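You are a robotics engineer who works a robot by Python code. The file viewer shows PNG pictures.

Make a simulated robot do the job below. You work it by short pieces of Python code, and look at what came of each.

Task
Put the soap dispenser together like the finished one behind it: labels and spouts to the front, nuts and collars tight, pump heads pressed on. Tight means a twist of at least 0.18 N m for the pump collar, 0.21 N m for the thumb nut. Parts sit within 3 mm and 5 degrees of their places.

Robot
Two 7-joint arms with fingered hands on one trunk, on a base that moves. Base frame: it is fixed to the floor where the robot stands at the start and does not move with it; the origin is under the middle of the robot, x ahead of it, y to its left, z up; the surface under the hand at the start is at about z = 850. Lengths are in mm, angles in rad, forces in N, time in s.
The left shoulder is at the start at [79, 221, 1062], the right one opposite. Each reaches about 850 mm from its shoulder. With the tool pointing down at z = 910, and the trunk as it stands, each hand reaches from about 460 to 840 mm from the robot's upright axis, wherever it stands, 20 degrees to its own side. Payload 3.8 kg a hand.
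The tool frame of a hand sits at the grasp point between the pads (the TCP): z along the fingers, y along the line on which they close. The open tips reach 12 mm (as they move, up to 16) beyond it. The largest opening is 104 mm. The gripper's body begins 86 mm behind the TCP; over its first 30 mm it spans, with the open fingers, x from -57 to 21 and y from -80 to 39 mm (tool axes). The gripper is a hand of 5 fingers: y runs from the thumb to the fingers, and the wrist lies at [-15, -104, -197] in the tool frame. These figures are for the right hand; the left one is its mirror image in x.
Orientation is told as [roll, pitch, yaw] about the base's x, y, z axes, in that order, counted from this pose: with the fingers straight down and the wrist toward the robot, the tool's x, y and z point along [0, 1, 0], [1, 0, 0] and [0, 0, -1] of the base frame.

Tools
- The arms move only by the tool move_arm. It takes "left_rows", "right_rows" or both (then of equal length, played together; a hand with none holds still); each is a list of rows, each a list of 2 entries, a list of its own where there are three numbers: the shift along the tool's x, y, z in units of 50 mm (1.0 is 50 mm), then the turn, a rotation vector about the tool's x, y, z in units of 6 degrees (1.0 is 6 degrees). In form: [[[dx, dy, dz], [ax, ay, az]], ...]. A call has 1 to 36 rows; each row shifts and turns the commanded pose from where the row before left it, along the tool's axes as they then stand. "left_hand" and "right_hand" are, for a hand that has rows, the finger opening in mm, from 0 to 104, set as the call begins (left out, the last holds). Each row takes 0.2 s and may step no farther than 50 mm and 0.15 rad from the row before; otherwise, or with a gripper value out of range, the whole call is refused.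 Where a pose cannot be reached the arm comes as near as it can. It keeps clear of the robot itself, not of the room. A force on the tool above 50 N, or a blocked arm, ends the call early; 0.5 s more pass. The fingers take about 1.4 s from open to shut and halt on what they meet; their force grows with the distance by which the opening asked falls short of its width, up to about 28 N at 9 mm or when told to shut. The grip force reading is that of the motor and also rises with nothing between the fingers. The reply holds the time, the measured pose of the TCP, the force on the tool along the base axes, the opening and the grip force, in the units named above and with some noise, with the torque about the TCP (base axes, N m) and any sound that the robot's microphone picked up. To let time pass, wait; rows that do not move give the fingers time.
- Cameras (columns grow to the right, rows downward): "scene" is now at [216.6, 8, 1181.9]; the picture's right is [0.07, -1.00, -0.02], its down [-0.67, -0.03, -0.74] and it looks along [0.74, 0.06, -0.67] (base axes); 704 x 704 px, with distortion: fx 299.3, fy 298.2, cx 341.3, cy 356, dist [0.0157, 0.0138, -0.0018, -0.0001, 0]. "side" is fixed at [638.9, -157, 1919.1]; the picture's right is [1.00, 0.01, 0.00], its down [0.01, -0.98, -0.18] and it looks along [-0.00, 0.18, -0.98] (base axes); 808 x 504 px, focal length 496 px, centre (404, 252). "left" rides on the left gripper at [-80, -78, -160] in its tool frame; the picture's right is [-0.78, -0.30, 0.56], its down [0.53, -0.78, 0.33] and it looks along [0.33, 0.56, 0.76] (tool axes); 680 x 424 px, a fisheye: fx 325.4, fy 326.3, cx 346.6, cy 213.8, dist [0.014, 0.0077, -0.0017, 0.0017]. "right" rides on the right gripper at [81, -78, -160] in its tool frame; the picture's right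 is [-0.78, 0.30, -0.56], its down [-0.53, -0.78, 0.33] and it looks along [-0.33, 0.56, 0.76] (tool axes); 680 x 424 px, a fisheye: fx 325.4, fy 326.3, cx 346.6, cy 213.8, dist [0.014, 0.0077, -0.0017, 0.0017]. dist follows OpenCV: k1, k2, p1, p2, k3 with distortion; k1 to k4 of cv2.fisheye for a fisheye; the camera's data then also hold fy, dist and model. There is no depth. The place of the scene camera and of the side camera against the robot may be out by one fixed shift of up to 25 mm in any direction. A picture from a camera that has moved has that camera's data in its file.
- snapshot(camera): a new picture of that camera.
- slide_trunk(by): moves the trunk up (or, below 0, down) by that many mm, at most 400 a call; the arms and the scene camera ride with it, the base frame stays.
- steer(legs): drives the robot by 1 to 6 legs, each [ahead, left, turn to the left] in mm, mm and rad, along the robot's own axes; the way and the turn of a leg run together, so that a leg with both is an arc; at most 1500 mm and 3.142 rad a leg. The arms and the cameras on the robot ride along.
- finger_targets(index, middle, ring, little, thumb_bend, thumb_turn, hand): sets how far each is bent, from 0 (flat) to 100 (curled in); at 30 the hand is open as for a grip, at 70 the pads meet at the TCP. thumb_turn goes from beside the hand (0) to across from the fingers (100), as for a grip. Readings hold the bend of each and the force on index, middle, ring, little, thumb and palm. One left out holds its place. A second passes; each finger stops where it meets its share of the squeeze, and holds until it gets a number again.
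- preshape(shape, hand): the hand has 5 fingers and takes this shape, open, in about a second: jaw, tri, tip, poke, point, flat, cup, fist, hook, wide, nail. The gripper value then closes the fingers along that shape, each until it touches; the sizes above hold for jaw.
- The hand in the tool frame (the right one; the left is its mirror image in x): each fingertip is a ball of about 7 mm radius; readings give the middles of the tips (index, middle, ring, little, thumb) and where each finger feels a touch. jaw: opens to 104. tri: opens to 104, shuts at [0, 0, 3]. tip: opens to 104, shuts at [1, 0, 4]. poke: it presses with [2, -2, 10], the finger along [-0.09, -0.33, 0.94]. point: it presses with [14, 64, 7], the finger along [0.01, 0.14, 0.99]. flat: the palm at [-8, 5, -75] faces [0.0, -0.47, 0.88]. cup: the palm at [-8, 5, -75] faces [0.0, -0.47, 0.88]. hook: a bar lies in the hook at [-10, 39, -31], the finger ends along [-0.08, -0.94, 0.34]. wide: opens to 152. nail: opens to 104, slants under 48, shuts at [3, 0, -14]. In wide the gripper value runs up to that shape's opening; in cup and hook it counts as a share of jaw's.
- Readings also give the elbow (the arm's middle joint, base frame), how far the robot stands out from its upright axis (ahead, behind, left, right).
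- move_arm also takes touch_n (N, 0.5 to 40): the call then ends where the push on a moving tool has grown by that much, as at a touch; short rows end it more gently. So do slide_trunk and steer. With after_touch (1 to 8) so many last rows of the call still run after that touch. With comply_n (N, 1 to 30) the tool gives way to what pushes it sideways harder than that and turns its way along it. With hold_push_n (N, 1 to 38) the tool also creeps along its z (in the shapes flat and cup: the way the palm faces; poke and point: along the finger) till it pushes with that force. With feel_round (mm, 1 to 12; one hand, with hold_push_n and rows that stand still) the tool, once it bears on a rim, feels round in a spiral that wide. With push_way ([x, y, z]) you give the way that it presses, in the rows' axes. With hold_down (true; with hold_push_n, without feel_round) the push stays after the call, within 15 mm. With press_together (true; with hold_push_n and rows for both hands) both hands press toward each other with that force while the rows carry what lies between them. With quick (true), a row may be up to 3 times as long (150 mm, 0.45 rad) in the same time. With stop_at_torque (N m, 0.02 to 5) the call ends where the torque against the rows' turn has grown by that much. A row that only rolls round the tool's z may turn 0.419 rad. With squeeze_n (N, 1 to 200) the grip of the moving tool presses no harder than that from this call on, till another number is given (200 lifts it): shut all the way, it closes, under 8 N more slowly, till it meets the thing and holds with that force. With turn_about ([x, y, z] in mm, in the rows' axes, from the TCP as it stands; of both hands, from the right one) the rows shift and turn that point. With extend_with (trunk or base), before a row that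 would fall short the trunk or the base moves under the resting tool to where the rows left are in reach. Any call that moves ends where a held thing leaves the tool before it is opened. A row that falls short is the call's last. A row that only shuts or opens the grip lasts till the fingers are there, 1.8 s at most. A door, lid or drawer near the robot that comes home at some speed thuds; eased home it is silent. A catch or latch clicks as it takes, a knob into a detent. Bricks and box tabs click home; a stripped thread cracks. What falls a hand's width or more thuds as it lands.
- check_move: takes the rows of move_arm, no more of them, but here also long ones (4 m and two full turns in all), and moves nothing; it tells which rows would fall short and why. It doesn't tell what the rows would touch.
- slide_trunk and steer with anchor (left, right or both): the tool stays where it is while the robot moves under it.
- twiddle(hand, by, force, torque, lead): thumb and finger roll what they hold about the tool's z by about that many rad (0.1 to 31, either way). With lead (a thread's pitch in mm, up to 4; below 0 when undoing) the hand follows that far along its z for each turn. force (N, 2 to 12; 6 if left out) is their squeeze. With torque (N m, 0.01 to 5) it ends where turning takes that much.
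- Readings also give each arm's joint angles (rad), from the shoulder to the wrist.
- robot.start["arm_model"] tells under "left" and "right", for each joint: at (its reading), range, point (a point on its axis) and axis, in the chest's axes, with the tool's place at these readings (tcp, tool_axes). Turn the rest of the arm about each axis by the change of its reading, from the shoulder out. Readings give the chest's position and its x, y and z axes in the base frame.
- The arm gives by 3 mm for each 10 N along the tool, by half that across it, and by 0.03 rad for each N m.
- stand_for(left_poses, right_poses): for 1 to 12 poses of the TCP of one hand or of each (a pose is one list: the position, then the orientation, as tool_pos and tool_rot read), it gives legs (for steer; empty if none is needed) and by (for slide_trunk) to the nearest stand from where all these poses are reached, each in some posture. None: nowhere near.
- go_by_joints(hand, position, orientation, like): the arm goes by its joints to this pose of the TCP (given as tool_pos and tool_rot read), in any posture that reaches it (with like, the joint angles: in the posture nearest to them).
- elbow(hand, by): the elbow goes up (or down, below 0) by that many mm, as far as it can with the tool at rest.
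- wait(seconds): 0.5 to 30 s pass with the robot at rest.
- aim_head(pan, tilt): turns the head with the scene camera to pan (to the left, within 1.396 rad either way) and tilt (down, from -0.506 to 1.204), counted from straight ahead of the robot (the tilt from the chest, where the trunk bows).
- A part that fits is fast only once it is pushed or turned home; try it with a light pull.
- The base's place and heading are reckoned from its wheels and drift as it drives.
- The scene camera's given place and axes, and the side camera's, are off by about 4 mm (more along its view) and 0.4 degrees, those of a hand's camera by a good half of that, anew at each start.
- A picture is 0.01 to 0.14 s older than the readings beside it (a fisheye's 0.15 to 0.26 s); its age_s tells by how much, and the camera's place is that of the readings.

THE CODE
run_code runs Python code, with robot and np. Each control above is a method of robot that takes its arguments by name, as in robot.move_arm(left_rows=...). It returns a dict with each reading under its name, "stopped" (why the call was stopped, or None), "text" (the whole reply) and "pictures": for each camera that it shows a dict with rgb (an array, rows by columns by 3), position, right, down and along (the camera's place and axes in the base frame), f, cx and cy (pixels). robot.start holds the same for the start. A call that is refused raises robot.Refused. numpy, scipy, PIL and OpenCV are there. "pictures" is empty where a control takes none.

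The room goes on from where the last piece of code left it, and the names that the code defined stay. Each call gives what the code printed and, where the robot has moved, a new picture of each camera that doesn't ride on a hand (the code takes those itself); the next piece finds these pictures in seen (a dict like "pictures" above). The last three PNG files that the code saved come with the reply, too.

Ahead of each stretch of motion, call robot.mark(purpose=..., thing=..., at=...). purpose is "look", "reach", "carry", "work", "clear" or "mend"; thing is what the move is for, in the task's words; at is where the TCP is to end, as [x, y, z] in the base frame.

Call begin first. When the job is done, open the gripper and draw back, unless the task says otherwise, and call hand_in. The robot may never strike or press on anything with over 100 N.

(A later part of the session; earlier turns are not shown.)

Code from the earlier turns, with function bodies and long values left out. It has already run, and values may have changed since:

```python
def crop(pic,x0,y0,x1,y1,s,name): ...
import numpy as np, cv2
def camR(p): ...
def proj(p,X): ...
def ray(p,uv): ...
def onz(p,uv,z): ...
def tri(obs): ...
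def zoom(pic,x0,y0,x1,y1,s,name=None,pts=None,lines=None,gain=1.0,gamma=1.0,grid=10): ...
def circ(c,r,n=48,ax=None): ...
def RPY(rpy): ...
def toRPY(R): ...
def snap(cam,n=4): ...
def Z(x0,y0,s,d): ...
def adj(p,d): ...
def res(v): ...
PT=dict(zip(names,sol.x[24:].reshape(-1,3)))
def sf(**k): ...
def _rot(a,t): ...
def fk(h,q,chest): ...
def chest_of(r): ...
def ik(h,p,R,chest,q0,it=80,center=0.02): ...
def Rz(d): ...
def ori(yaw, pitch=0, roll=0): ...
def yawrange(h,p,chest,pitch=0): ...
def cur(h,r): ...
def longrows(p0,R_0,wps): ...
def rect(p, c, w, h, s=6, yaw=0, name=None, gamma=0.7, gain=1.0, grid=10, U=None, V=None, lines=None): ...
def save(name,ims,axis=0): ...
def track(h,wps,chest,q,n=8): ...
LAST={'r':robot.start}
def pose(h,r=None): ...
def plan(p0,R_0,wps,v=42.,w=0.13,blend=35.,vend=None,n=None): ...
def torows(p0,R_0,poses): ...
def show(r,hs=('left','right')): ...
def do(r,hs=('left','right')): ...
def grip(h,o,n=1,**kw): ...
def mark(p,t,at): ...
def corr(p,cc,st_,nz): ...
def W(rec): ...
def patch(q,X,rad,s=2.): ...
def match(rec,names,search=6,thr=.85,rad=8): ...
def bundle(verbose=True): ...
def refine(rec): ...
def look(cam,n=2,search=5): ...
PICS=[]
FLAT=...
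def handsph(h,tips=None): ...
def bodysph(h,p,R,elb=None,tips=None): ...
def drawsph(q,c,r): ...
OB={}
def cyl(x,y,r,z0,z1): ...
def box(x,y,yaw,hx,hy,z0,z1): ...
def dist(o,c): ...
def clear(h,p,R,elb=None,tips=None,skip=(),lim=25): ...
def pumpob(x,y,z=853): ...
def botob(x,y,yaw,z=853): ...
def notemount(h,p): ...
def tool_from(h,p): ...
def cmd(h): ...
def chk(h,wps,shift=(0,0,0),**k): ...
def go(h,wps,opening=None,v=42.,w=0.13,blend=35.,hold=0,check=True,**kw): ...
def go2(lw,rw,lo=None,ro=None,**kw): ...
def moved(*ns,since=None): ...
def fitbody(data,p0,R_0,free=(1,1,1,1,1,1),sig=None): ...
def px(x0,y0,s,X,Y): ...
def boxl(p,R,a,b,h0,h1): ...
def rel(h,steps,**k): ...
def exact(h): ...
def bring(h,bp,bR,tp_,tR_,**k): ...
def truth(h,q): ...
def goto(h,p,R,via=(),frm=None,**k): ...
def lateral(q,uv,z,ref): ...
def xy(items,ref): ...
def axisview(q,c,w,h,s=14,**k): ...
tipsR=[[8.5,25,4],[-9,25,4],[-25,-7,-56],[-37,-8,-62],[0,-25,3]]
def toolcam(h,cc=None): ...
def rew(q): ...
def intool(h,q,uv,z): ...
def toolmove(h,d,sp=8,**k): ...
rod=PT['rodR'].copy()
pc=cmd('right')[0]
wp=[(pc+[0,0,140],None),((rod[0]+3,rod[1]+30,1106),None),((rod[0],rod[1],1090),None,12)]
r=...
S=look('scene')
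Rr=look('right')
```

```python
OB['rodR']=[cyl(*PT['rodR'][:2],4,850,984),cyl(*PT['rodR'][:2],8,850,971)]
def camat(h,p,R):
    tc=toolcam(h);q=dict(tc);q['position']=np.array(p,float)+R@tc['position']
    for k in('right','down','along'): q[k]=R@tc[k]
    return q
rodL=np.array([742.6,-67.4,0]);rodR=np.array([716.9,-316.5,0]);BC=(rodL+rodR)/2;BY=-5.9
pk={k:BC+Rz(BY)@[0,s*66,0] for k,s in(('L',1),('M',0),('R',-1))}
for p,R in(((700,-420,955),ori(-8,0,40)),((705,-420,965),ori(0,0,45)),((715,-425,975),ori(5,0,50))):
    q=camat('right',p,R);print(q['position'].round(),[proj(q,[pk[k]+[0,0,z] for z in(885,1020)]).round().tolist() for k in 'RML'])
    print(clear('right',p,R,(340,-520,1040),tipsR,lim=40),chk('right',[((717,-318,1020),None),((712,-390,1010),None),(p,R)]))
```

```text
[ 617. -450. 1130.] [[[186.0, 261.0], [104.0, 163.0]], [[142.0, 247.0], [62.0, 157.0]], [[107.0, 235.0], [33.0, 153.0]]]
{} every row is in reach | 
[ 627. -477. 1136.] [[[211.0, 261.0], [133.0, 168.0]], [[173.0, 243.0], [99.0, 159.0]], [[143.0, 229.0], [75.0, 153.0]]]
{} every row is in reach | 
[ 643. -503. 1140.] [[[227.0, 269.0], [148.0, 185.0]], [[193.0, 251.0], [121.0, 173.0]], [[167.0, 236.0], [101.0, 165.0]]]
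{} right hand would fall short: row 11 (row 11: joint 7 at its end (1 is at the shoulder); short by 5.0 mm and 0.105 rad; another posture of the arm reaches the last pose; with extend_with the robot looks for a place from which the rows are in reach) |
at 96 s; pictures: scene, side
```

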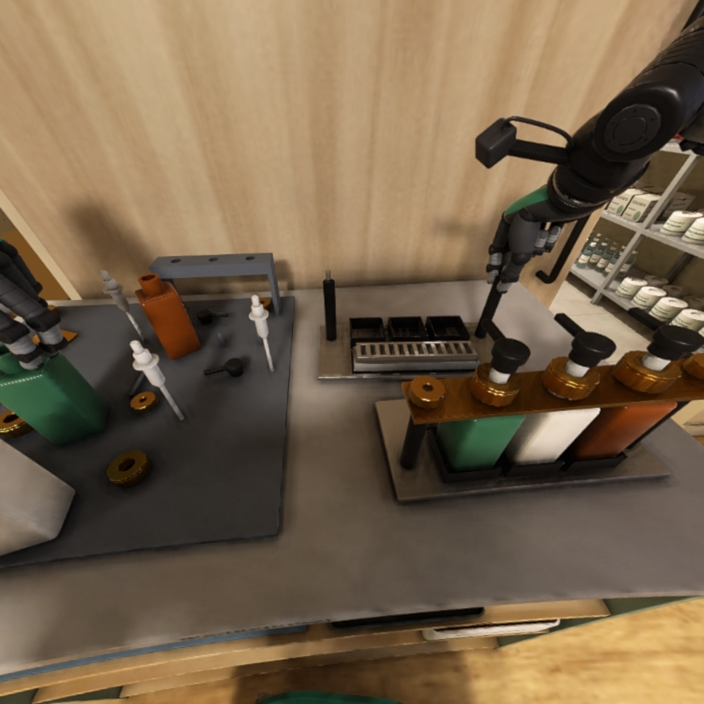

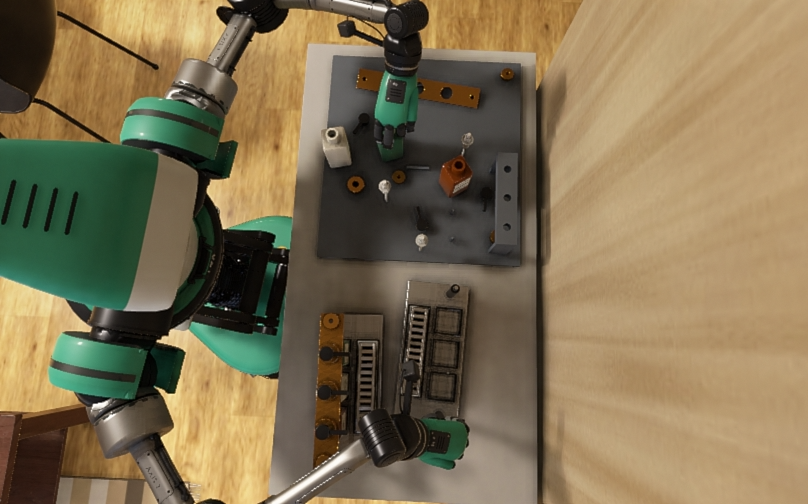

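```python
PARK=(np.array([695,-405,945.]),ori(-8,0,40))
mark('clear','sleeve',PARK[0])
r=grip('right',30)
r=go('right',[((717,-318,1015),None,25),((708,-385,1005),ori(-12,0,12)),PARK])
mark('reach','green bottle',cmd('left')[0])
r=grip('left',0,n=3,squeeze_n=22);print(r['left_fingertips'],r['left_touch'])
moved('gneck');del OB['green']
```

```text
t 97.3 stopped: None
right [718.1, -318.0, 959.5] [  0.1   0.1 -14. ] F [0.4, 0.3, -0.7] T [0.02, 0.03, -0.04] open 28.8 grip 0.0 [0.1, 0.1, 0.0, 0.0, 0.0, 0.0]
right joints allow a turn about the tool's z of: [1.92, -0.524]
t 99.7 stopped: None
right [694.6, -403.0, 944.3] [39.8  0.  -7.9] F [-0.1, -0.2, 0.4] T [0.0, 0.01, 0.0] open 28.8 grip 0.0 [0.1, 0.0, 0.0, 0.0, 0.0, 0.0]
right joints allow a turn about the tool's z of: [2.094, 0.0]
exact [ 694.61 -403.53  944.15] [39.82 -0.05 -7.85] elbow [247.4, -514.0, 1044.8]
t 101.6 stopped: None
left [608.6, 255.8, 978.3] [  -0.1   -0.5 -100.2] F [0.3, 0.0, -0.6] T [0.0, 0.02, -0.01] open 16.7 grip 16.4 [7.3, 9.1, 0.0, 0.0, 15.8, 0.0]
left joints allow a turn about the tool's z of: [0.698, -2.443]
[[-8.9, 16.0, 3.9], [9.4, 13.9, 3.4], [25.2, -6.8, -59.8], [35.7, -7.3, -66.9], [-0.7, -17.2, 2.4]] [[-5.9, 12.5, 4.4], [7.5, 9.9, 3.7], None, None, [-1.3, -11.9, 3.4]]
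at 102 s; pictures: scene, side
```

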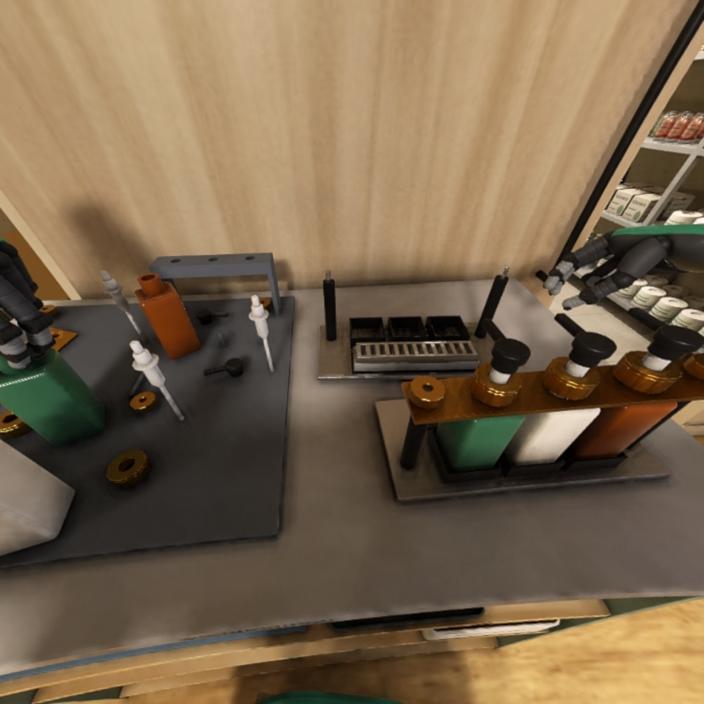

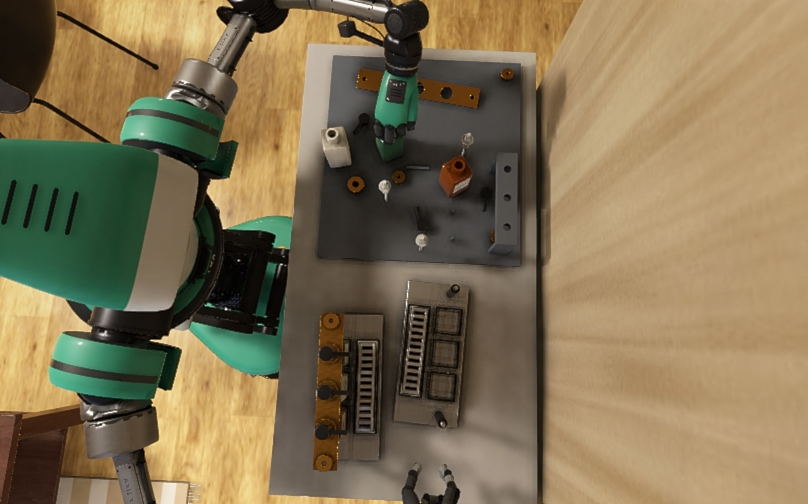

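```python
pc=cmd('left')[0];tg=pk['R']
mark('carry','green bottle',tg+[0,0,984])
wp=[(pc+[0,0,150],None),((655,-60,1132),ori(-50)),((705,-215,1110),ori(-33.5)),(tg+[0,0,1050],None,30),(tg+[0,0,1021],None,14)]
print(chk('left',wp))
assert LAST['r']['left_grasp_force']>8
r=go('left',wp,blend=28);print(r['left_fingertips'],r['left_touch'])
L=look('left');S=look('scene');Rr=look('right')
zoom(S,400,220,520,370,7,'a.png',grid=10,gamma=.6)
save('b.png',[zoom(L,320,190,520,380,3.6,grid=20,gamma=.6),zoom(Rr,80,150,240,320,4,grid=20,gamma=.6)],1)
```

```text
every row is in reach | 
t 106.7 stopped: None
left [721.6, -257.9, 1022.7] [  0.1  -0.1 -33.9] F [0.6, 0.8, 0.3] T [-0.01, 0.01, 0.02] open 14.5 grip 22.4 [8.0, 12.2, 0.0, 0.0, 19.9, 0.1]
left joints allow a turn about the tool's z of: [0.873, -0.698]
exact [ 721.77 -257.56 1022.72] [  0.07  -0.1  -33.89] elbow [500.9, 101.7, 1147.9]
[[-8.3, 14.3, 2.6], [10.0, 12.3, 4.0], [25.1, -3.5, -65.6], [37.0, -6.5, -69.8], [-1.6, -16.9, 2.8]] [[-6.9, 12.2, 3.3], [7.2, 10.1, 4.9], None, None, [-0.7, -11.6, 3.0]]
left 58 2 marks, px 0.15 nz [0.45 0.39 0.91] [ 0.06 -0.07 -0.03]
scene 59 10 marks, px 0.29 nz [0.11 0.7  0.02] [0.02 0.01 0.01]
right 60 2 marks, px 1.66 nz [ 0.62  0.65 -0.95] [-0.07 -0.02  0.02]
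at 107 s; pictures: scene, side, a.png, b.png
```

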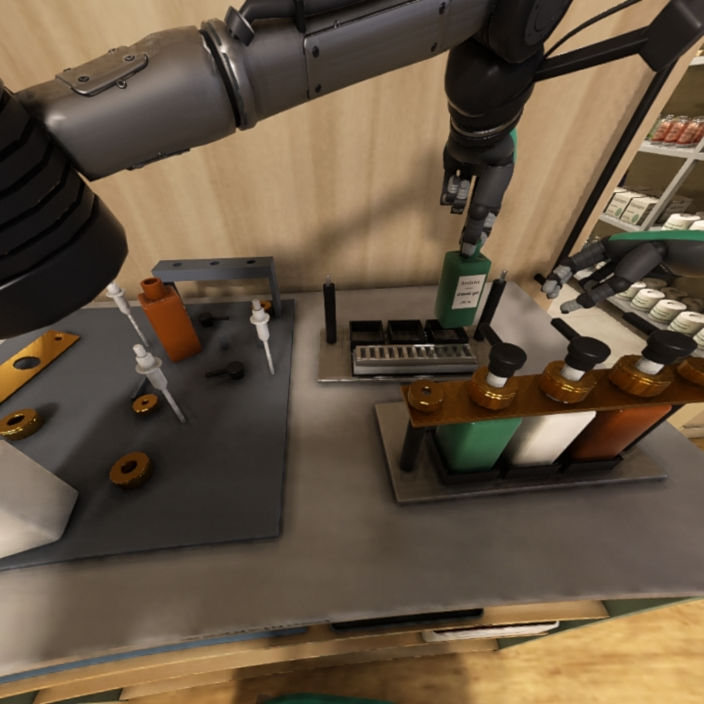

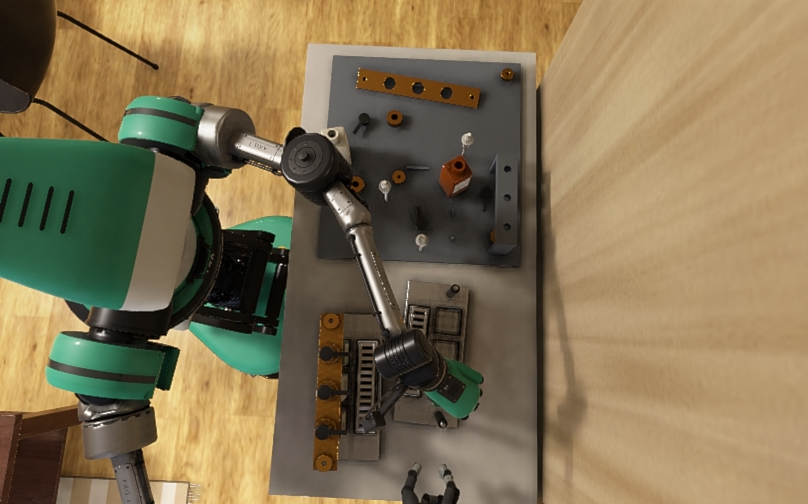

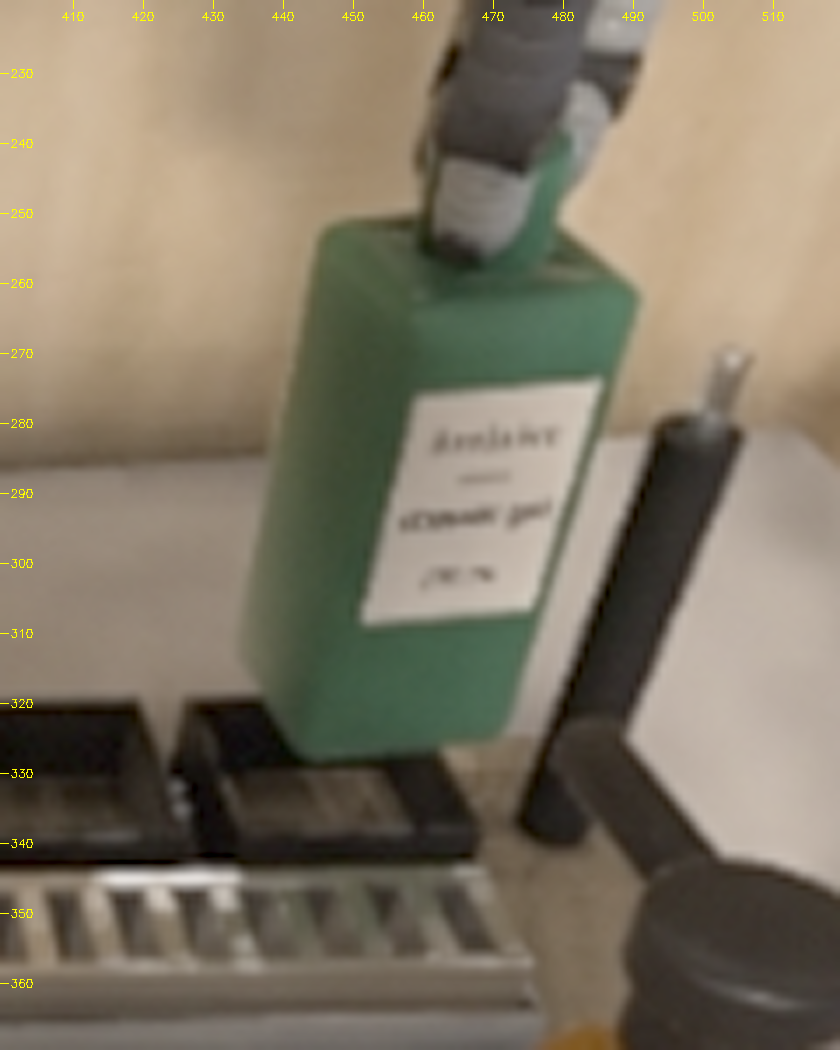

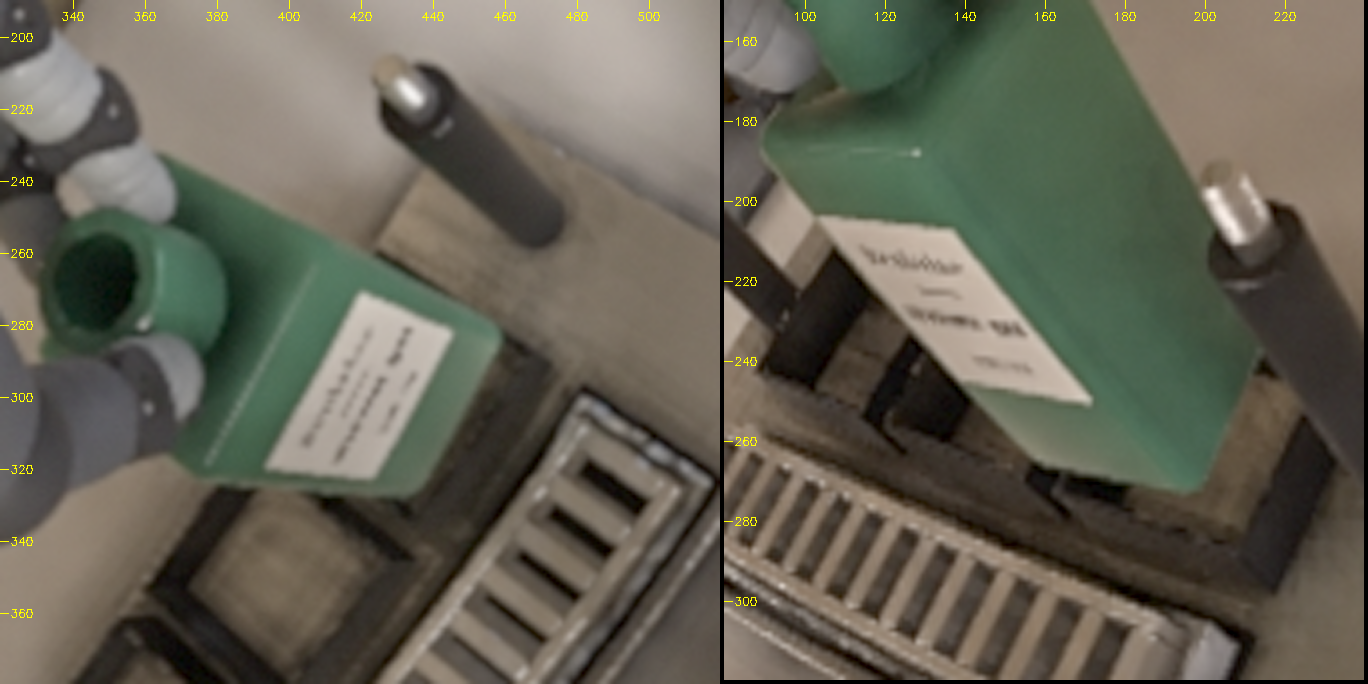

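```python
# bottle frame: origin at the middle of the bottom, label on -x
LB=dict(tl=(-23.3,18.2,89.8),tr=(-23.3,-18.2,89.8),br=(-23.3,-18.2,39),bl=(-23.3,18.2,39),neck=(0,0,128))
def botfit(dd,p0,R_0): return fitbody([(q,LB[k],v) for q,z in dd for k,v in z.items()],p0,R_0)
bp,bR=botfit([(S,Z(400,220,7,dict(tl=(414,396),tr=(603,378),br=(531,609),bl=(361,626)))),
 (L,Z(320,190,3.6,dict(tl=(264,468),tr=(360,291),br=(454,331),bl=(374,478),neck=(98,281)))),
 (Rr,Z(80,150,4,dict(tl=(813-724,214),tr=(950-724,229),br=(1094-724,405),bl=(964-724,383))))],tg+[0,0,900],Rz(-6))
def pockl(k): return boxl(pk[k]+[0,0,0],Rz(BY),27,27,883,883)[:1]+boxl(pk[k],Rz(BY),24.5,24.5,883,883)[:1]
def over(q,ls): return [proj(q,l) for l in ls]
ls=boxl(bp,bR,23,23,0,0)[:1]+pockl('R')+pockl('M')
save('a.png',[zoom(S,385,300,485,355,9,grid=10,gamma=.5,lines=over(S,ls))])
save('b.png',[zoom(L,350,240,500,380,4.6,grid=20,gamma=.45,lines=over(L,ls)),zoom(Rr,100,210,240,310,4.8,grid=20,gamma=.45,lines=over(Rr,ls))],1)
print(pk['R'])
```

```text
fit [ 718.05 -260.06  899.  ] rpy [-1.41  2.61 -0.34] res [0.4 0.7 0.6 0.5 0.5 0.5 1.3 1.  1.5 3.9 4.7 2.9 3.3]
[ 722.97 -257.6     0.  ]
at 107 s; pictures: a.png, b.png
```

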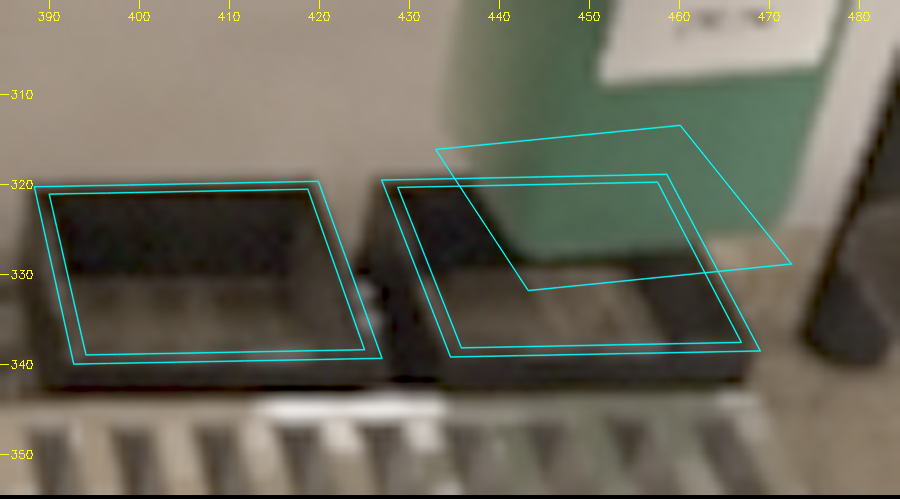

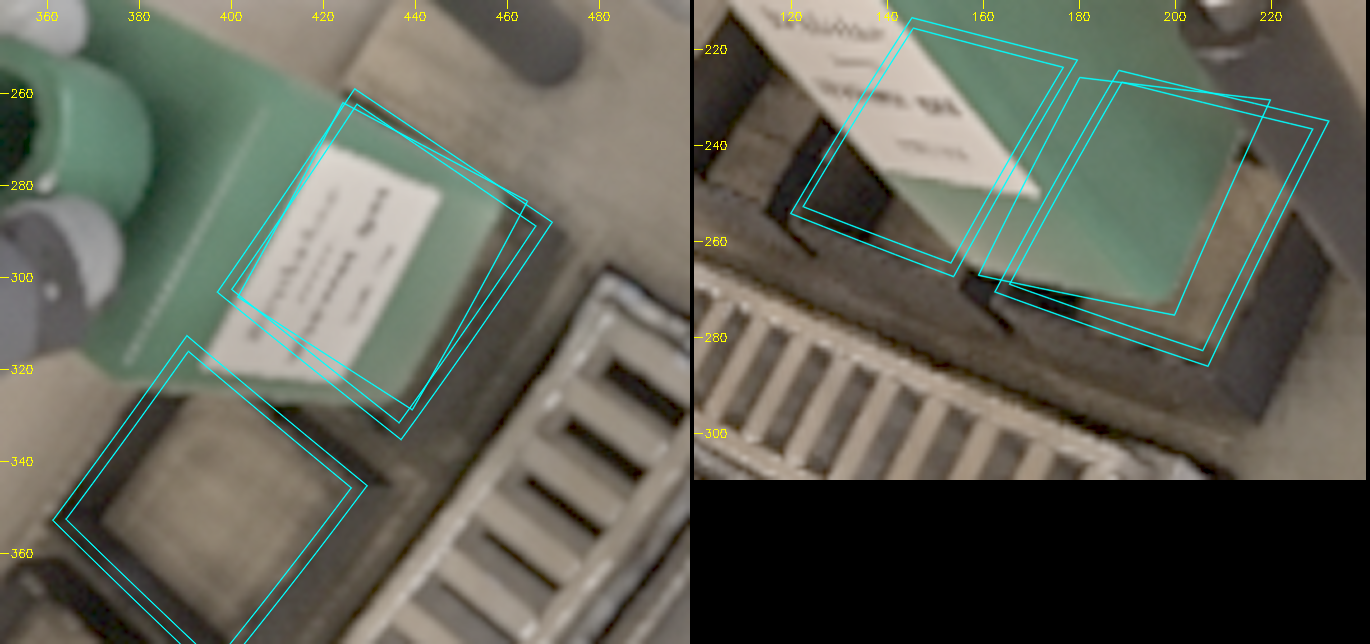

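```python
nm=['rodR','rodL','pk3_fr','b_nr','b_nl','sl_nr','sl_nl','mb_fl']
zoom(Rr,20,140,300,400,4.5,'a.png',grid=20,gamma=.5,pts=proj(Rr,[PT[n] for n in nm]));zoom(L,330,180,590,424,4.5,'b.png',grid=20,gamma=.5,pts=proj(L,[PT[n] for n in nm]))
zoom(S,310,260,520,390,6,'c.png',grid=10,gamma=.5,pts=proj(S,[PT[n] for n in nm]));
```

```text
at 107 s; pictures: a.png, b.png, c.png
```

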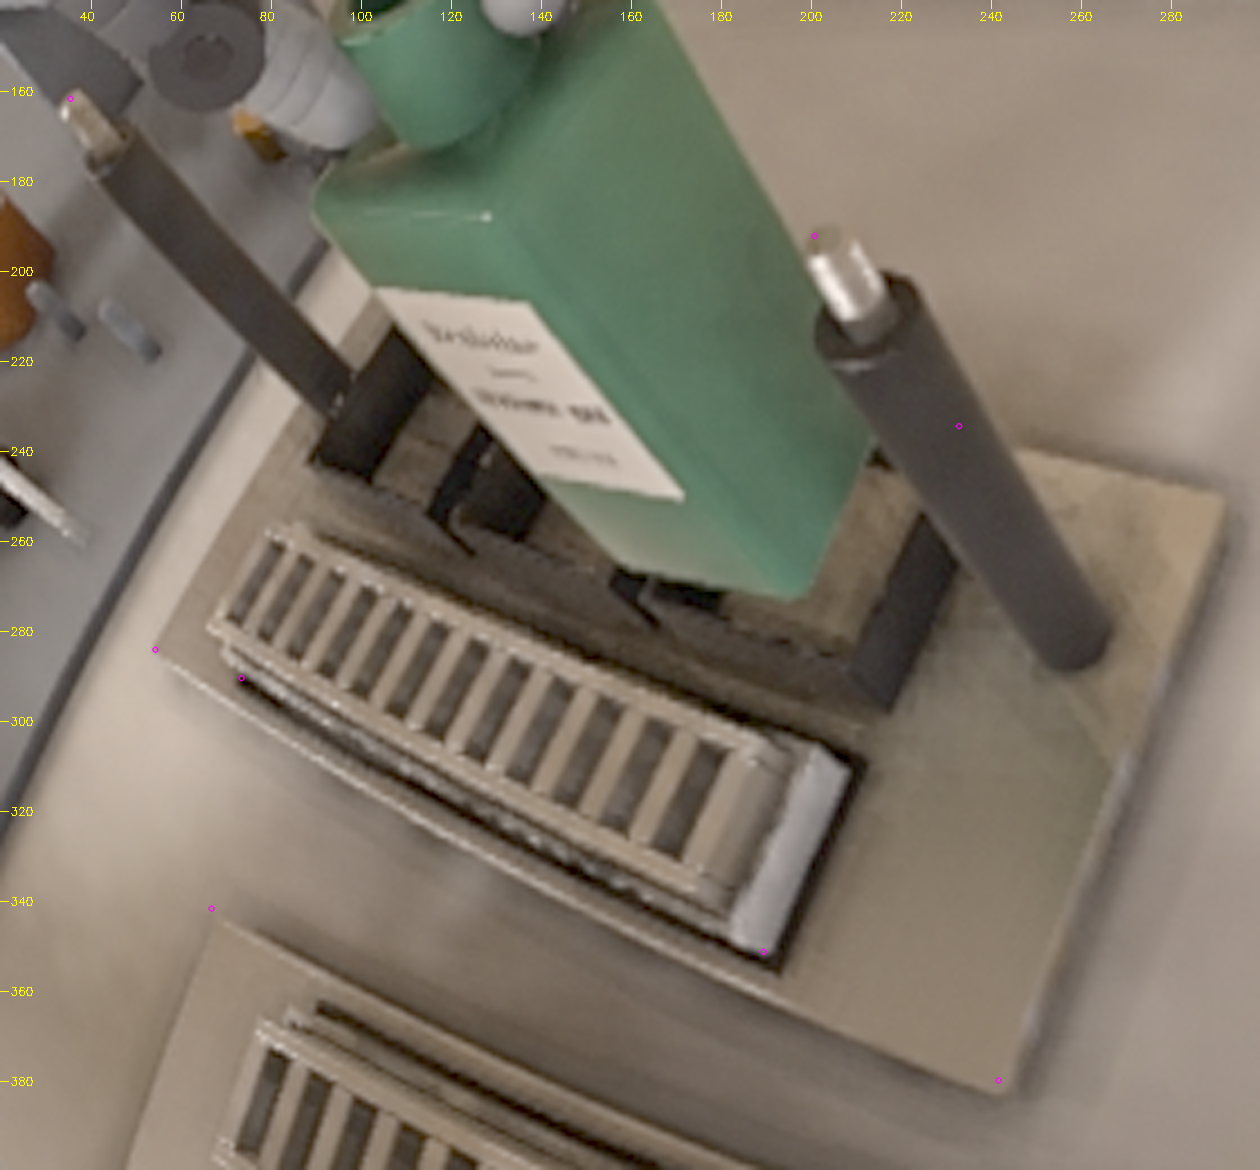

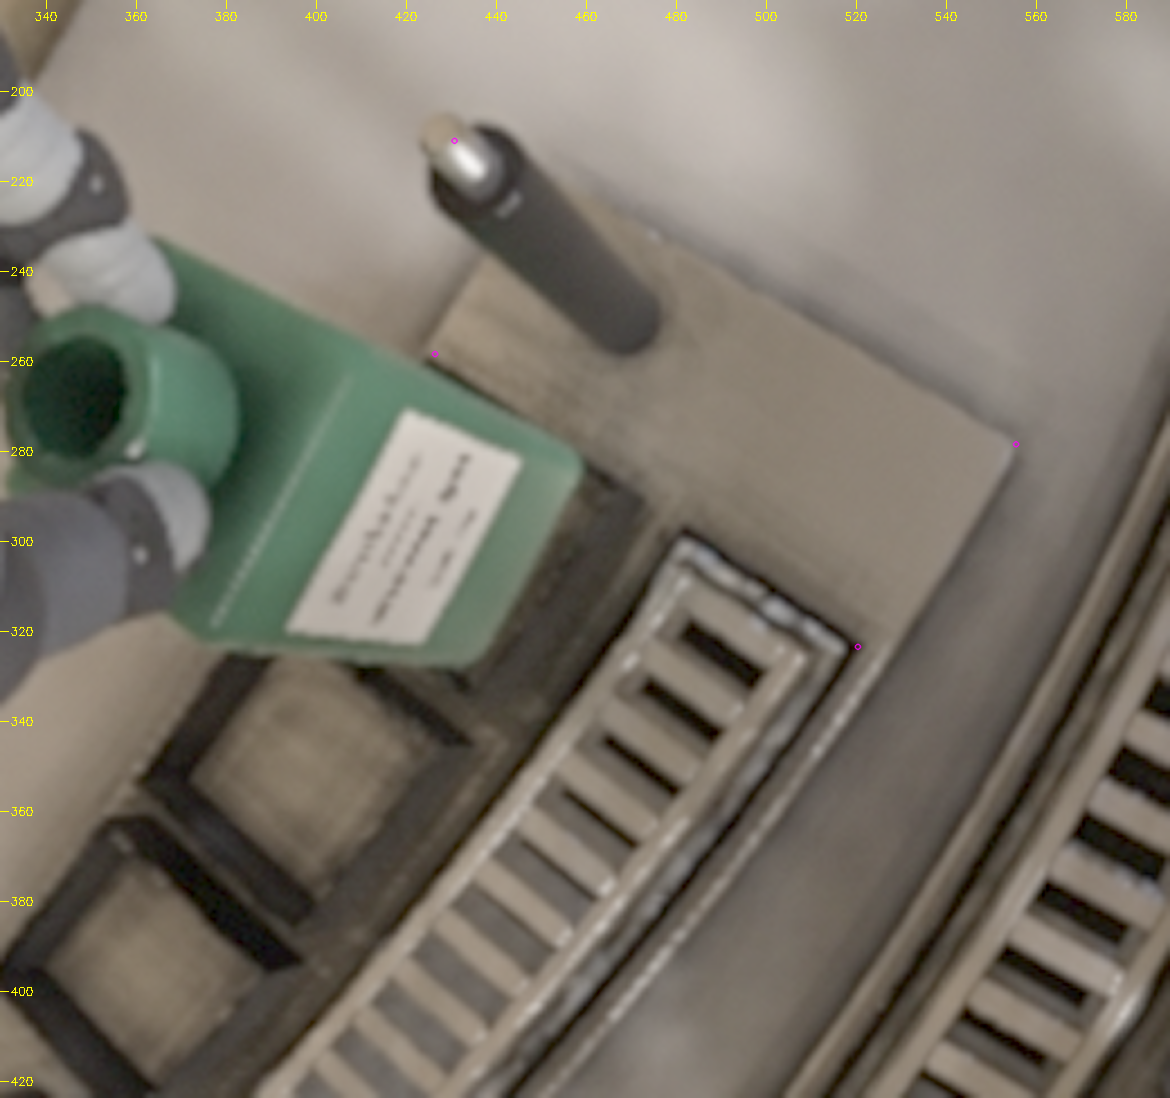

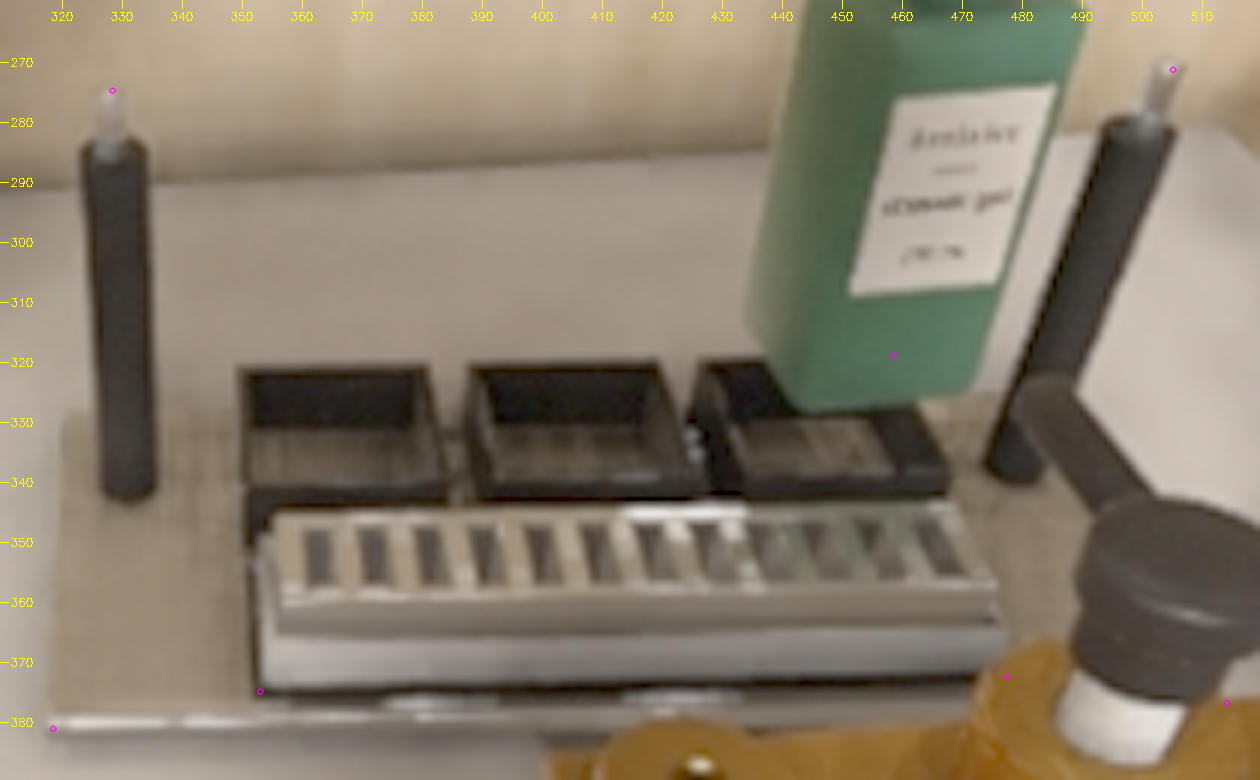

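```python
def addobs(q,m): q['rec']['obs'].update(m);q['rec']['man']=set(q['rec']['man'])|set(m)
Rr['rec']['obs']={};L['rec']['obs']={}
addobs(Rr,Z(20,140,4.5,dict(rR=(822,240),rL=(73,100),gt_FL=(208,627),gt_BL=(277,528),gt_BR=(765,738),gt_FR=(692,895),b_nr2=(1003,1093),b_nl2=(156,655),sl_nr2=(778,976),sl_fr2=(868,764),pL_fl=(308,463),pR_fr=(850,668),g2tl=(373,287),g2tr=(529,304),g2br=(685,499),g2bl=(541,477),svR=(866,317))))
addobs(L,Z(330,180,4.5,dict(rR=(443,135),gt_BR=(686,566),gt_FR=(808,655),b_nr2=(1014,450),sl_nr2=(858,650),sl_fr2=(683,526),pM_bl=(138,782),pL_br=(110,820),g2tl=(286,630),g2tr=(408,409),g2br=(523,459),g2bl=(423,645),svR=(477,173))))
addobs(S,Z(310,260,6,dict(rL=(112,93),rR=(1168,67),gt_BL=(275,513),gt_FL=(278,603),gt_BR=(953,503),gt_FR=(997,587),b_nl2=(48,724),pL_br=(429,364),pM_bl=(469,363),pL_fl=(242,490),pR_fr=(950,470),g2tl=(897,98),g2tr=(1057,83),g2br=(995,283),g2bl=(849,297),svR=(1139,127))))
for i in(53,55,45): PICS[i]['obs']={}
bundle()
L,S,Rr=rew(L),rew(S),rew(Rr)
for n in('rR','rL','svR','gt_FL','gt_BL','gt_BR','gt_FR','pL_fl','pR_fr','pM_bl','pL_br','b_nr2','b_nl2','sl_nr2','g2tl','g2tr','g2br','g2bl'): print(n,PT[n].round(1),(Rz(-BY)@(PT[n]-BC)).round(1))
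FLAT+=['gt_FL','gt_BL','gt_BR','gt_FR','b_nr2','b_nl2']
bp,bR=botfit([(q,{k:q['rec']['obs']['g2'+k] for k in('tl','tr','br','bl')}) for q in(S,L,Rr)]+[(L,Z(320,190,3.6,dict(neck=(98,281))))],tg+[0,0,900],Rz(-6))
print(truth('left',L)[0])
```

```text
scene [14.38 -4.    9.2 ] [0.32 0.49 0.16]
side [ 7.76 17.05  1.54] [ 0.13 -0.03  0.15]
left [ 0.11  0.73 -3.65] [-0.27  0.07  0.31]
right [ 0.05 -0.71 -1.8 ] [-0.1   0.09  0.3 ]
{0: ([-1.4, -0.7], -0.1), 1: ([0.2, 0.3], -0.09), 2: ([0.0, 0.0], 0.0)}
right 2 4 med px 0.56 nz [ 0.12  0.22 -0.16] [-0.    0.01  0.04]
scene 2 10 med px 0.23 nz [0.19 0.08 0.18] [0.01 0.02 0.  ]
right 2 2 med px 0.16 nz [-0.67  1.03 -0.29] [ 0.03  0.02 -0.02]
left 2 13 med px 0.23 nz [-0.11 -0.29  0.17] [0.01 0.01 0.01]
scene 2 26 med px 0.31 nz [-0.35 -0.    0.15] [ 0.02  0.01 -0.05]
right 2 17 med px 0.15 nz [1.48 1.02 0.56] [ 0.01 -0.05 -0.01]
rR [ 716.8 -316.3  983.8] [  -0.1 -125.1  983.8]
rL [742.9 -68.8 984.7] [  0.4 123.9 984.7]
svR [ 717.  -315.8  966.6] [   0.  -124.5  966.6]
gt_FL [661.2 -97.8 887.6] [-77.8  86.6 887.6]
gt_BL [ 692.1 -102.   885.5] [-46.7  85.6 885.5]
gt_BR [ 674.5 -272.9  887.9] [-46.6 -86.2 887.9]
gt_FR [ 641.8 -270.   889. ] [-79.5 -86.7 889. ]
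pL_fl [712.5 -96.1 882. ] [-27.   93.6 882. ]
pR_fr [ 693.7 -282.1  882.4] [-26.6 -93.3 882.4]
pM_bl [ 757.9 -168.1  883.5] [ 25.5  26.7 883.5]
pL_br [ 758.6 -156.4  884. ] [ 25.1  38.4 884. ]
b_nr2 [ 625.1 -326.3  858.2] [ -90.2 -144.4  858.2]
b_nl2 [654.2 -40.1 860.1] [-90.8 143.2 860.1]
sl_nr2 [ 635.4 -274.9  859.9] [-85.4 -92.2 859.9]
g2tl [ 697.2 -240.6  990.3] [-27.4 -51.7 990.3]
g2tr [ 697.2 -277.1  990.6] [-23.6 -88.  990.6]
g2br [ 695.5 -277.6  941.2] [-25.3 -88.7 941.2]
g2bl [ 695.8 -241.3  938.9] [-28.7 -52.6 938.9]
fit [ 717.58 -260.07  900.09] rpy [-0.84  1.96  0.14] res [0.1 0.4 0.2 0.2 0.2 0.4 0.4 0.1 0.2 0.8 1.4 0.8 1.1]
[ 721.81 -257.47 1022.9 ]
at 107 s; pictures: none, as the robot has not moved
```

```python
BC=np.array([729.4,-192.0,0]);pk={k:BC+Rz(BY)@[0,s*66.2,0] for k,s in(('L',1),('M',0),('R',-1))};print(pk)
r=bring('left',bp,bR,pk['R']+[0,0,886],Rz(BY),w=.06)
RP=Rr['rec']
def lookR():
    """parked right camera: the arm has not moved, so keep its fitted pose and refine on landmarks"""
    p=snap('right',2);q=dict(W(RP));q['rgb']=p['rgb']
    rec=dict(cam='right',p=dict(RP['p'],rgb=p['rgb']),st=RP['st'],nz=RP['nz'].copy(),obs={},man=set())
    m=match(rec,[n for n in FLAT if n in RP['man']],4);e=np.array([np.array(v)-RP['obs'][n] for n,v in m.items()])
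    if len(e):
        d=np.median(e,0);q['cx']+=d[0];q['cy']+=d[1];print('right shift px',d,len(e))
    return q
L=look('left');S=look('scene');Rr=lookR()
zoom(S,410,240,510,360,7,'a.png',grid=10,gamma=.6)
save('b.png',[zoom(L,320,240,490,350,4.5,grid=20,gamma=.6),zoom(Rr,100,190,240,310,4.5,grid=20,gamma=.6)],1)
```

```text
{'L': array([ 736.2 , -126.15,    0.  ]), 'M': array([ 729.4, -192. ,    0. ]), 'R': array([ 722.6 , -257.85,    0.  ])}
t 108.5 stopped: None
left [722.2, -258.4, 1006.7] [  1.9  -1.3 -39.6] F [-0.1, 0.9, -0.8] T [0.0, -0.01, -0.01] open 14.1 grip 21.8 [9.8, 17.6, 0.1, 0.0, 21.7, 0.0]
left joints allow a turn about the tool's z of: [0.698, -0.873]
exact [ 722.52 -257.16 1006.17] [  1.81  -1.23 -39.57] elbow [507.6, 110.4, 1139.2]
left 61 5 marks, px 0.61 nz [-0.2  -1.71  0.53] [-0.   -0.04 -0.18]
scene 62 14 marks, px 0.23 nz [-0.23 -0.09  0.17] [ 0.01  0.01 -0.02]
right shift px [ 0.14 -0.02] 6
at 109 s; pictures: scene, side, a.png, b.png
```

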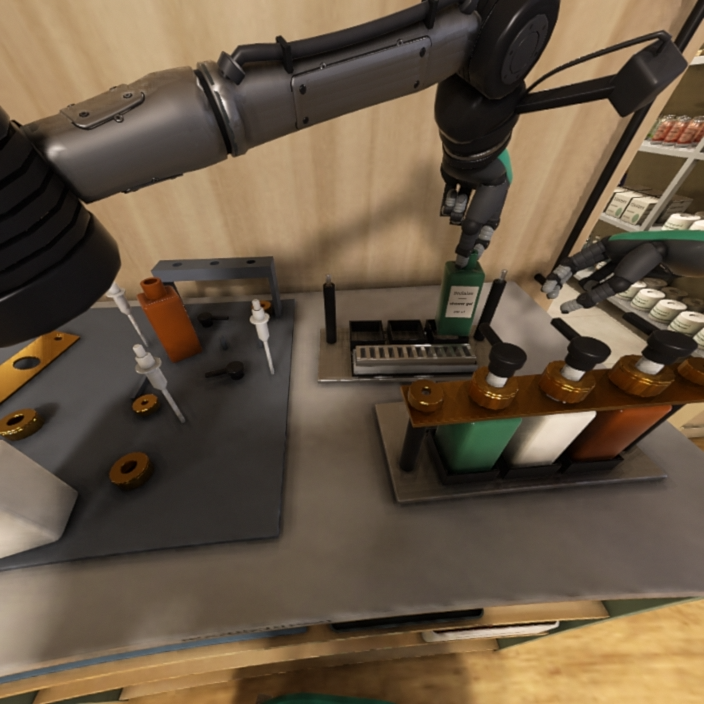

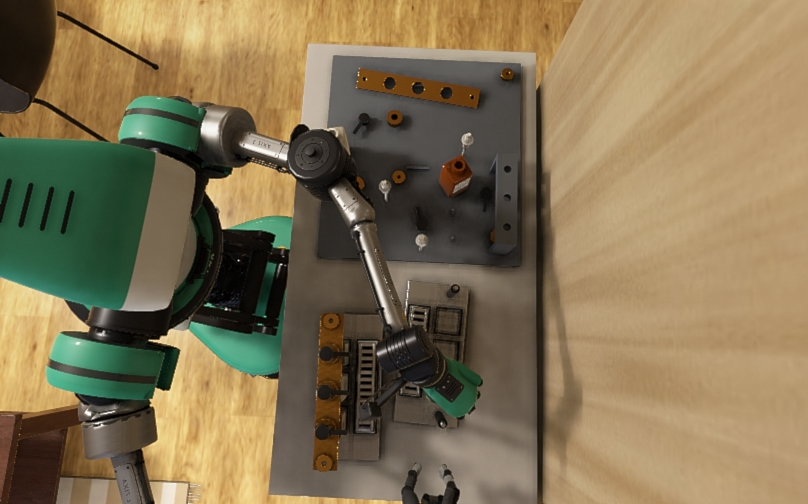

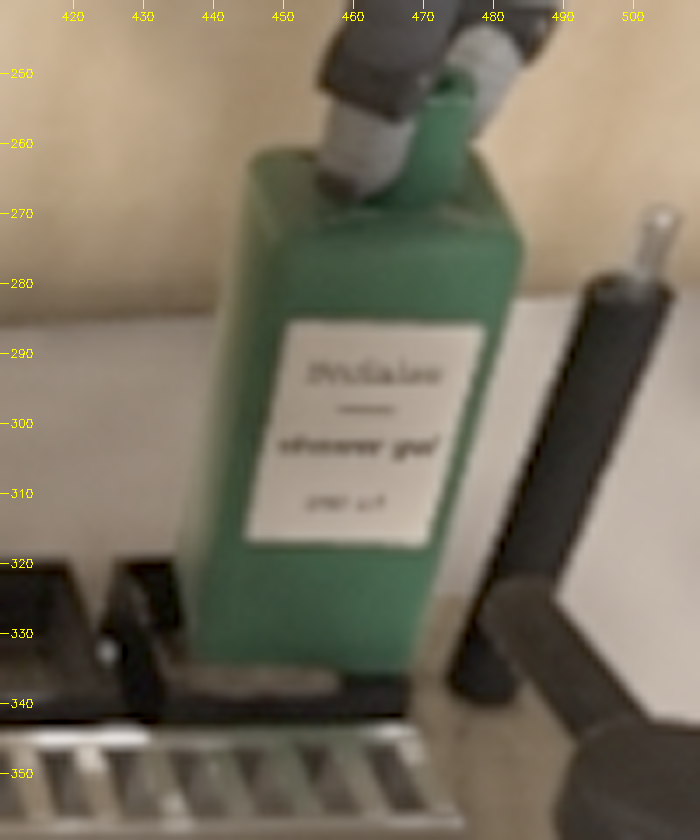

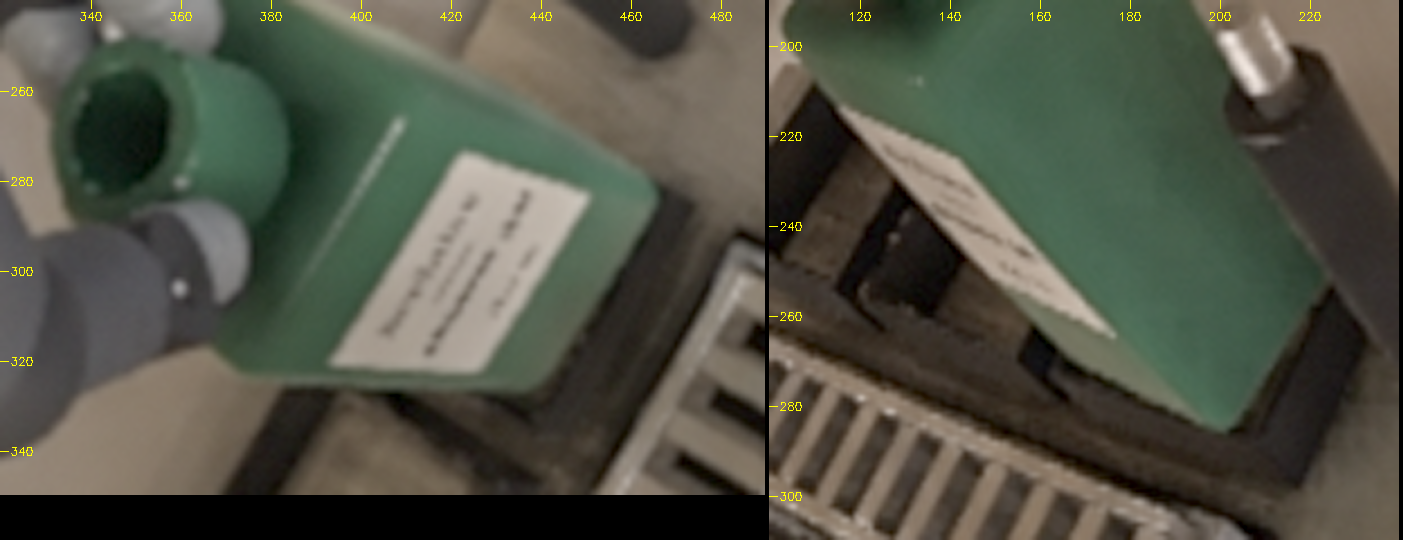

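```python
bp,bR=botfit([(S,Z(410,240,7,dict(tl=(286,321),tr=(486,324),br=(431,546),bl=(244,541)))),
 (L,Z(320,240,4.5,dict(tl=(327,365),tr=(463,151),br=(592,194),bl=(483,373),neck=(122,131)))),
 (Rr,Z(100,190,4.5,dict(tl=(69,106),tr=(193,159),br=(349,339),bl=(241,283))))],tg+[0,0,886],Rz(-6))
print(LAST['r']['left_fingertips'],LAST['r']['left_touch'])
ls=boxl(bp,bR,23,23,0,0)[:1]+pockl('R')
save('b.png',[zoom(S,415,300,485,355,8,grid=10,gamma=.5,lines=over(S,ls)),zoom(Rr,140,230,240,310,7,grid=20,gamma=.45,lines=over(Rr,ls))],1)
```

```text
fit [ 716.79 -263.65  883.69] rpy [ -3.     2.   -11.59] res [2.  1.  0.8 1.9 0.3 0.9 0.9 0.8 1.  0.9 0.7 1.3 2.8]
[[-10.4, 14.9, 2.7], [6.0, 13.5, 4.2], [25.1, -3.5, -65.6], [37.0, -6.5, -69.8], [1.0, -17.0, 3.3]] [[-7.7, 11.1, 2.9], [4.1, 10.1, 5.8], None, None, [0.5, -12.7, 3.3]]
at 109 s; pictures: b.png
```

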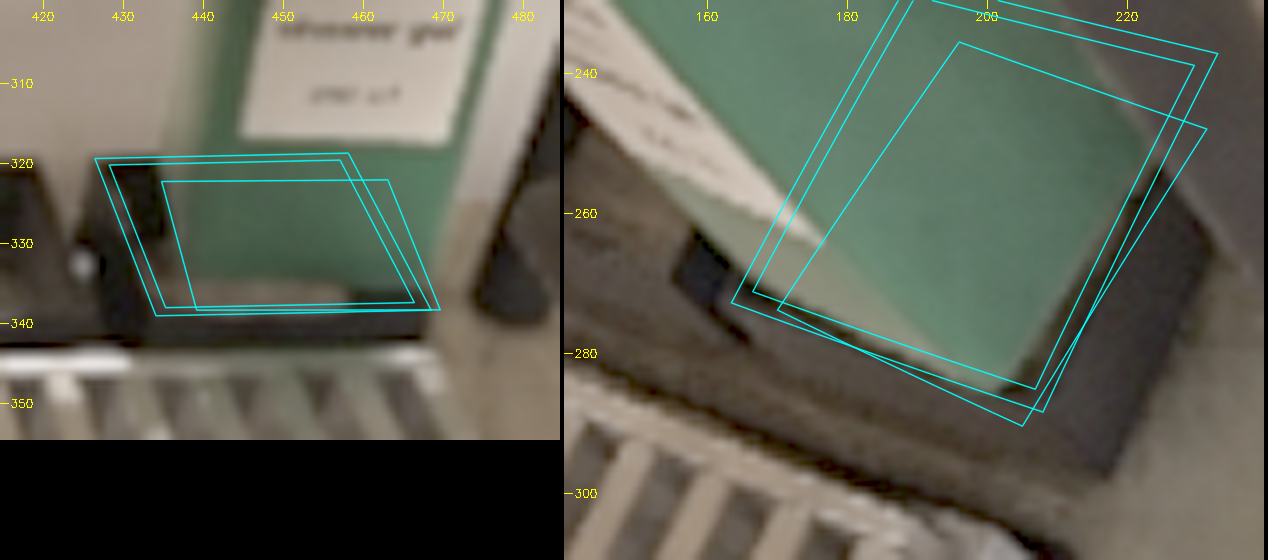

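```python
def labelcorners(q,bp,bR,name=None):
    """find the label's edges near where the pose puts them"""
    g=q['rgb'].astype(np.float32)[...,2]**.7;ks=('tl','tr','br','bl');X=[bp+bR@np.array(LB[k]) for k in ks];uv=proj(q,X);c=uv.mean(0);lines=[]
    for i in range(4):
        pts=proj(q,np.linspace(X[i],X[(i+1)%4],14)[2:-2]);t=pts[-1]-pts[0];t/=np.linalg.norm(t);n=np.array([-t[1],t[0]]);n*=np.sign(n@(pts.mean(0)-c))
        s=np.arange(-7,7.01,.25);P_=(pts[:,None]+s[None,:,None]*n).astype(np.float32);v=cv2.remap(g,P_[...,0],P_[...,1],cv2.INTER_CUBIC)
        d=-np.gradient(cv2.GaussianBlur(v,(9,1),2),axis=1)*np.exp(-(s/9)**2);e=pts+s[d.argmax(1)][:,None]*n
        l=cv2.fitLine(e.astype(np.float32),cv2.DIST_HUBER,.4,.01,.01).ravel();lines.append(np.cross([l[2],l[3],1],[l[2]+l[0],l[3]+l[1],1]))
    out={}
    for i,k in enumerate(ks): x=np.cross(lines[i-1],lines[i]);out[k]=tuple(x[:2]/x[2])
    return out
def showlabels(dd,name):
    ims=[]
    for q,z in dd:
        a=np.array(list(z.values()));c=a.mean(0);ims.append(zoom(q,c[0]-50,c[1]-45,c[0]+55,c[1]+55,4,grid=20,gamma=.6,pts=a))
    save(name,ims,1)
bp0=pk['R']+[0,0,884.5]
r=bring('left',bp,bR,bp0,Rz(BY),w=.07,squeeze_n=12);print(r['left_fingertips'],r['left_touch'])
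L=look('left');S=look('scene');Rr=lookR()
dd=[(q,labelcorners(q,bp0,Rz(BY))) for q in(S,L,Rr)];showlabels(dd,'a.png')
bp,bR=botfit(dd,bp0,Rz(BY))
ls=boxl(bp,bR,23,23,0,0)[:1]+pockl('R')
save('b.png',[zoom(S,415,300,485,355,8,grid=10,gamma=.5,lines=over(S,ls)),zoom(Rr,140,230,240,310,7,grid=20,gamma=.45,lines=over(Rr,ls))],1)
```

```text
t 109.6 stopped: None
left [722.2, -257.9, 1007.4] [  5.   -1.5 -34. ] F [0.0, 0.7, 0.0] T [0.03, 0.0, 0.04] open 15.1 grip 12.4 [6.3, 10.4, 0.1, 0.0, 12.8, 0.0]
left joints allow a turn about the tool's z of: [0.873, -0.698]
exact [ 722.02 -257.86 1007.83] [  5.01  -1.59 -34.02] elbow [503.0, 99.5, 1144.7]
[[-9.1, 14.7, 3.9], [8.5, 12.8, 4.1], [25.1, -3.5, -65.6], [37.0, -6.5, -69.8], [0.4, -17.4, 3.4]] [[-6.1, 11.1, 3.7], [6.5, 9.8, 5.1], None, None, [-0.6, -13.2, 2.8]]
left 63 4 marks, px 1.06 nz [-0.12  0.93  0.17] [ 0.05  0.02 -0.04]
scene 64 14 marks, px 0.20 nz [-0.55  0.08  0.2 ] [ 0.   -0.   -0.06]
right shift px [ 0.19 -0.03] 6
fit [ 727.89 -249.96  886.62] rpy [ 3.42 -2.96 -3.15] res [0.3 0.4 0.9 0.3 1.1 0.8 0.6 0.7 0.7 0.7 1.5 1.2]
at 110 s; pictures: scene, side, a.png, b.png
```

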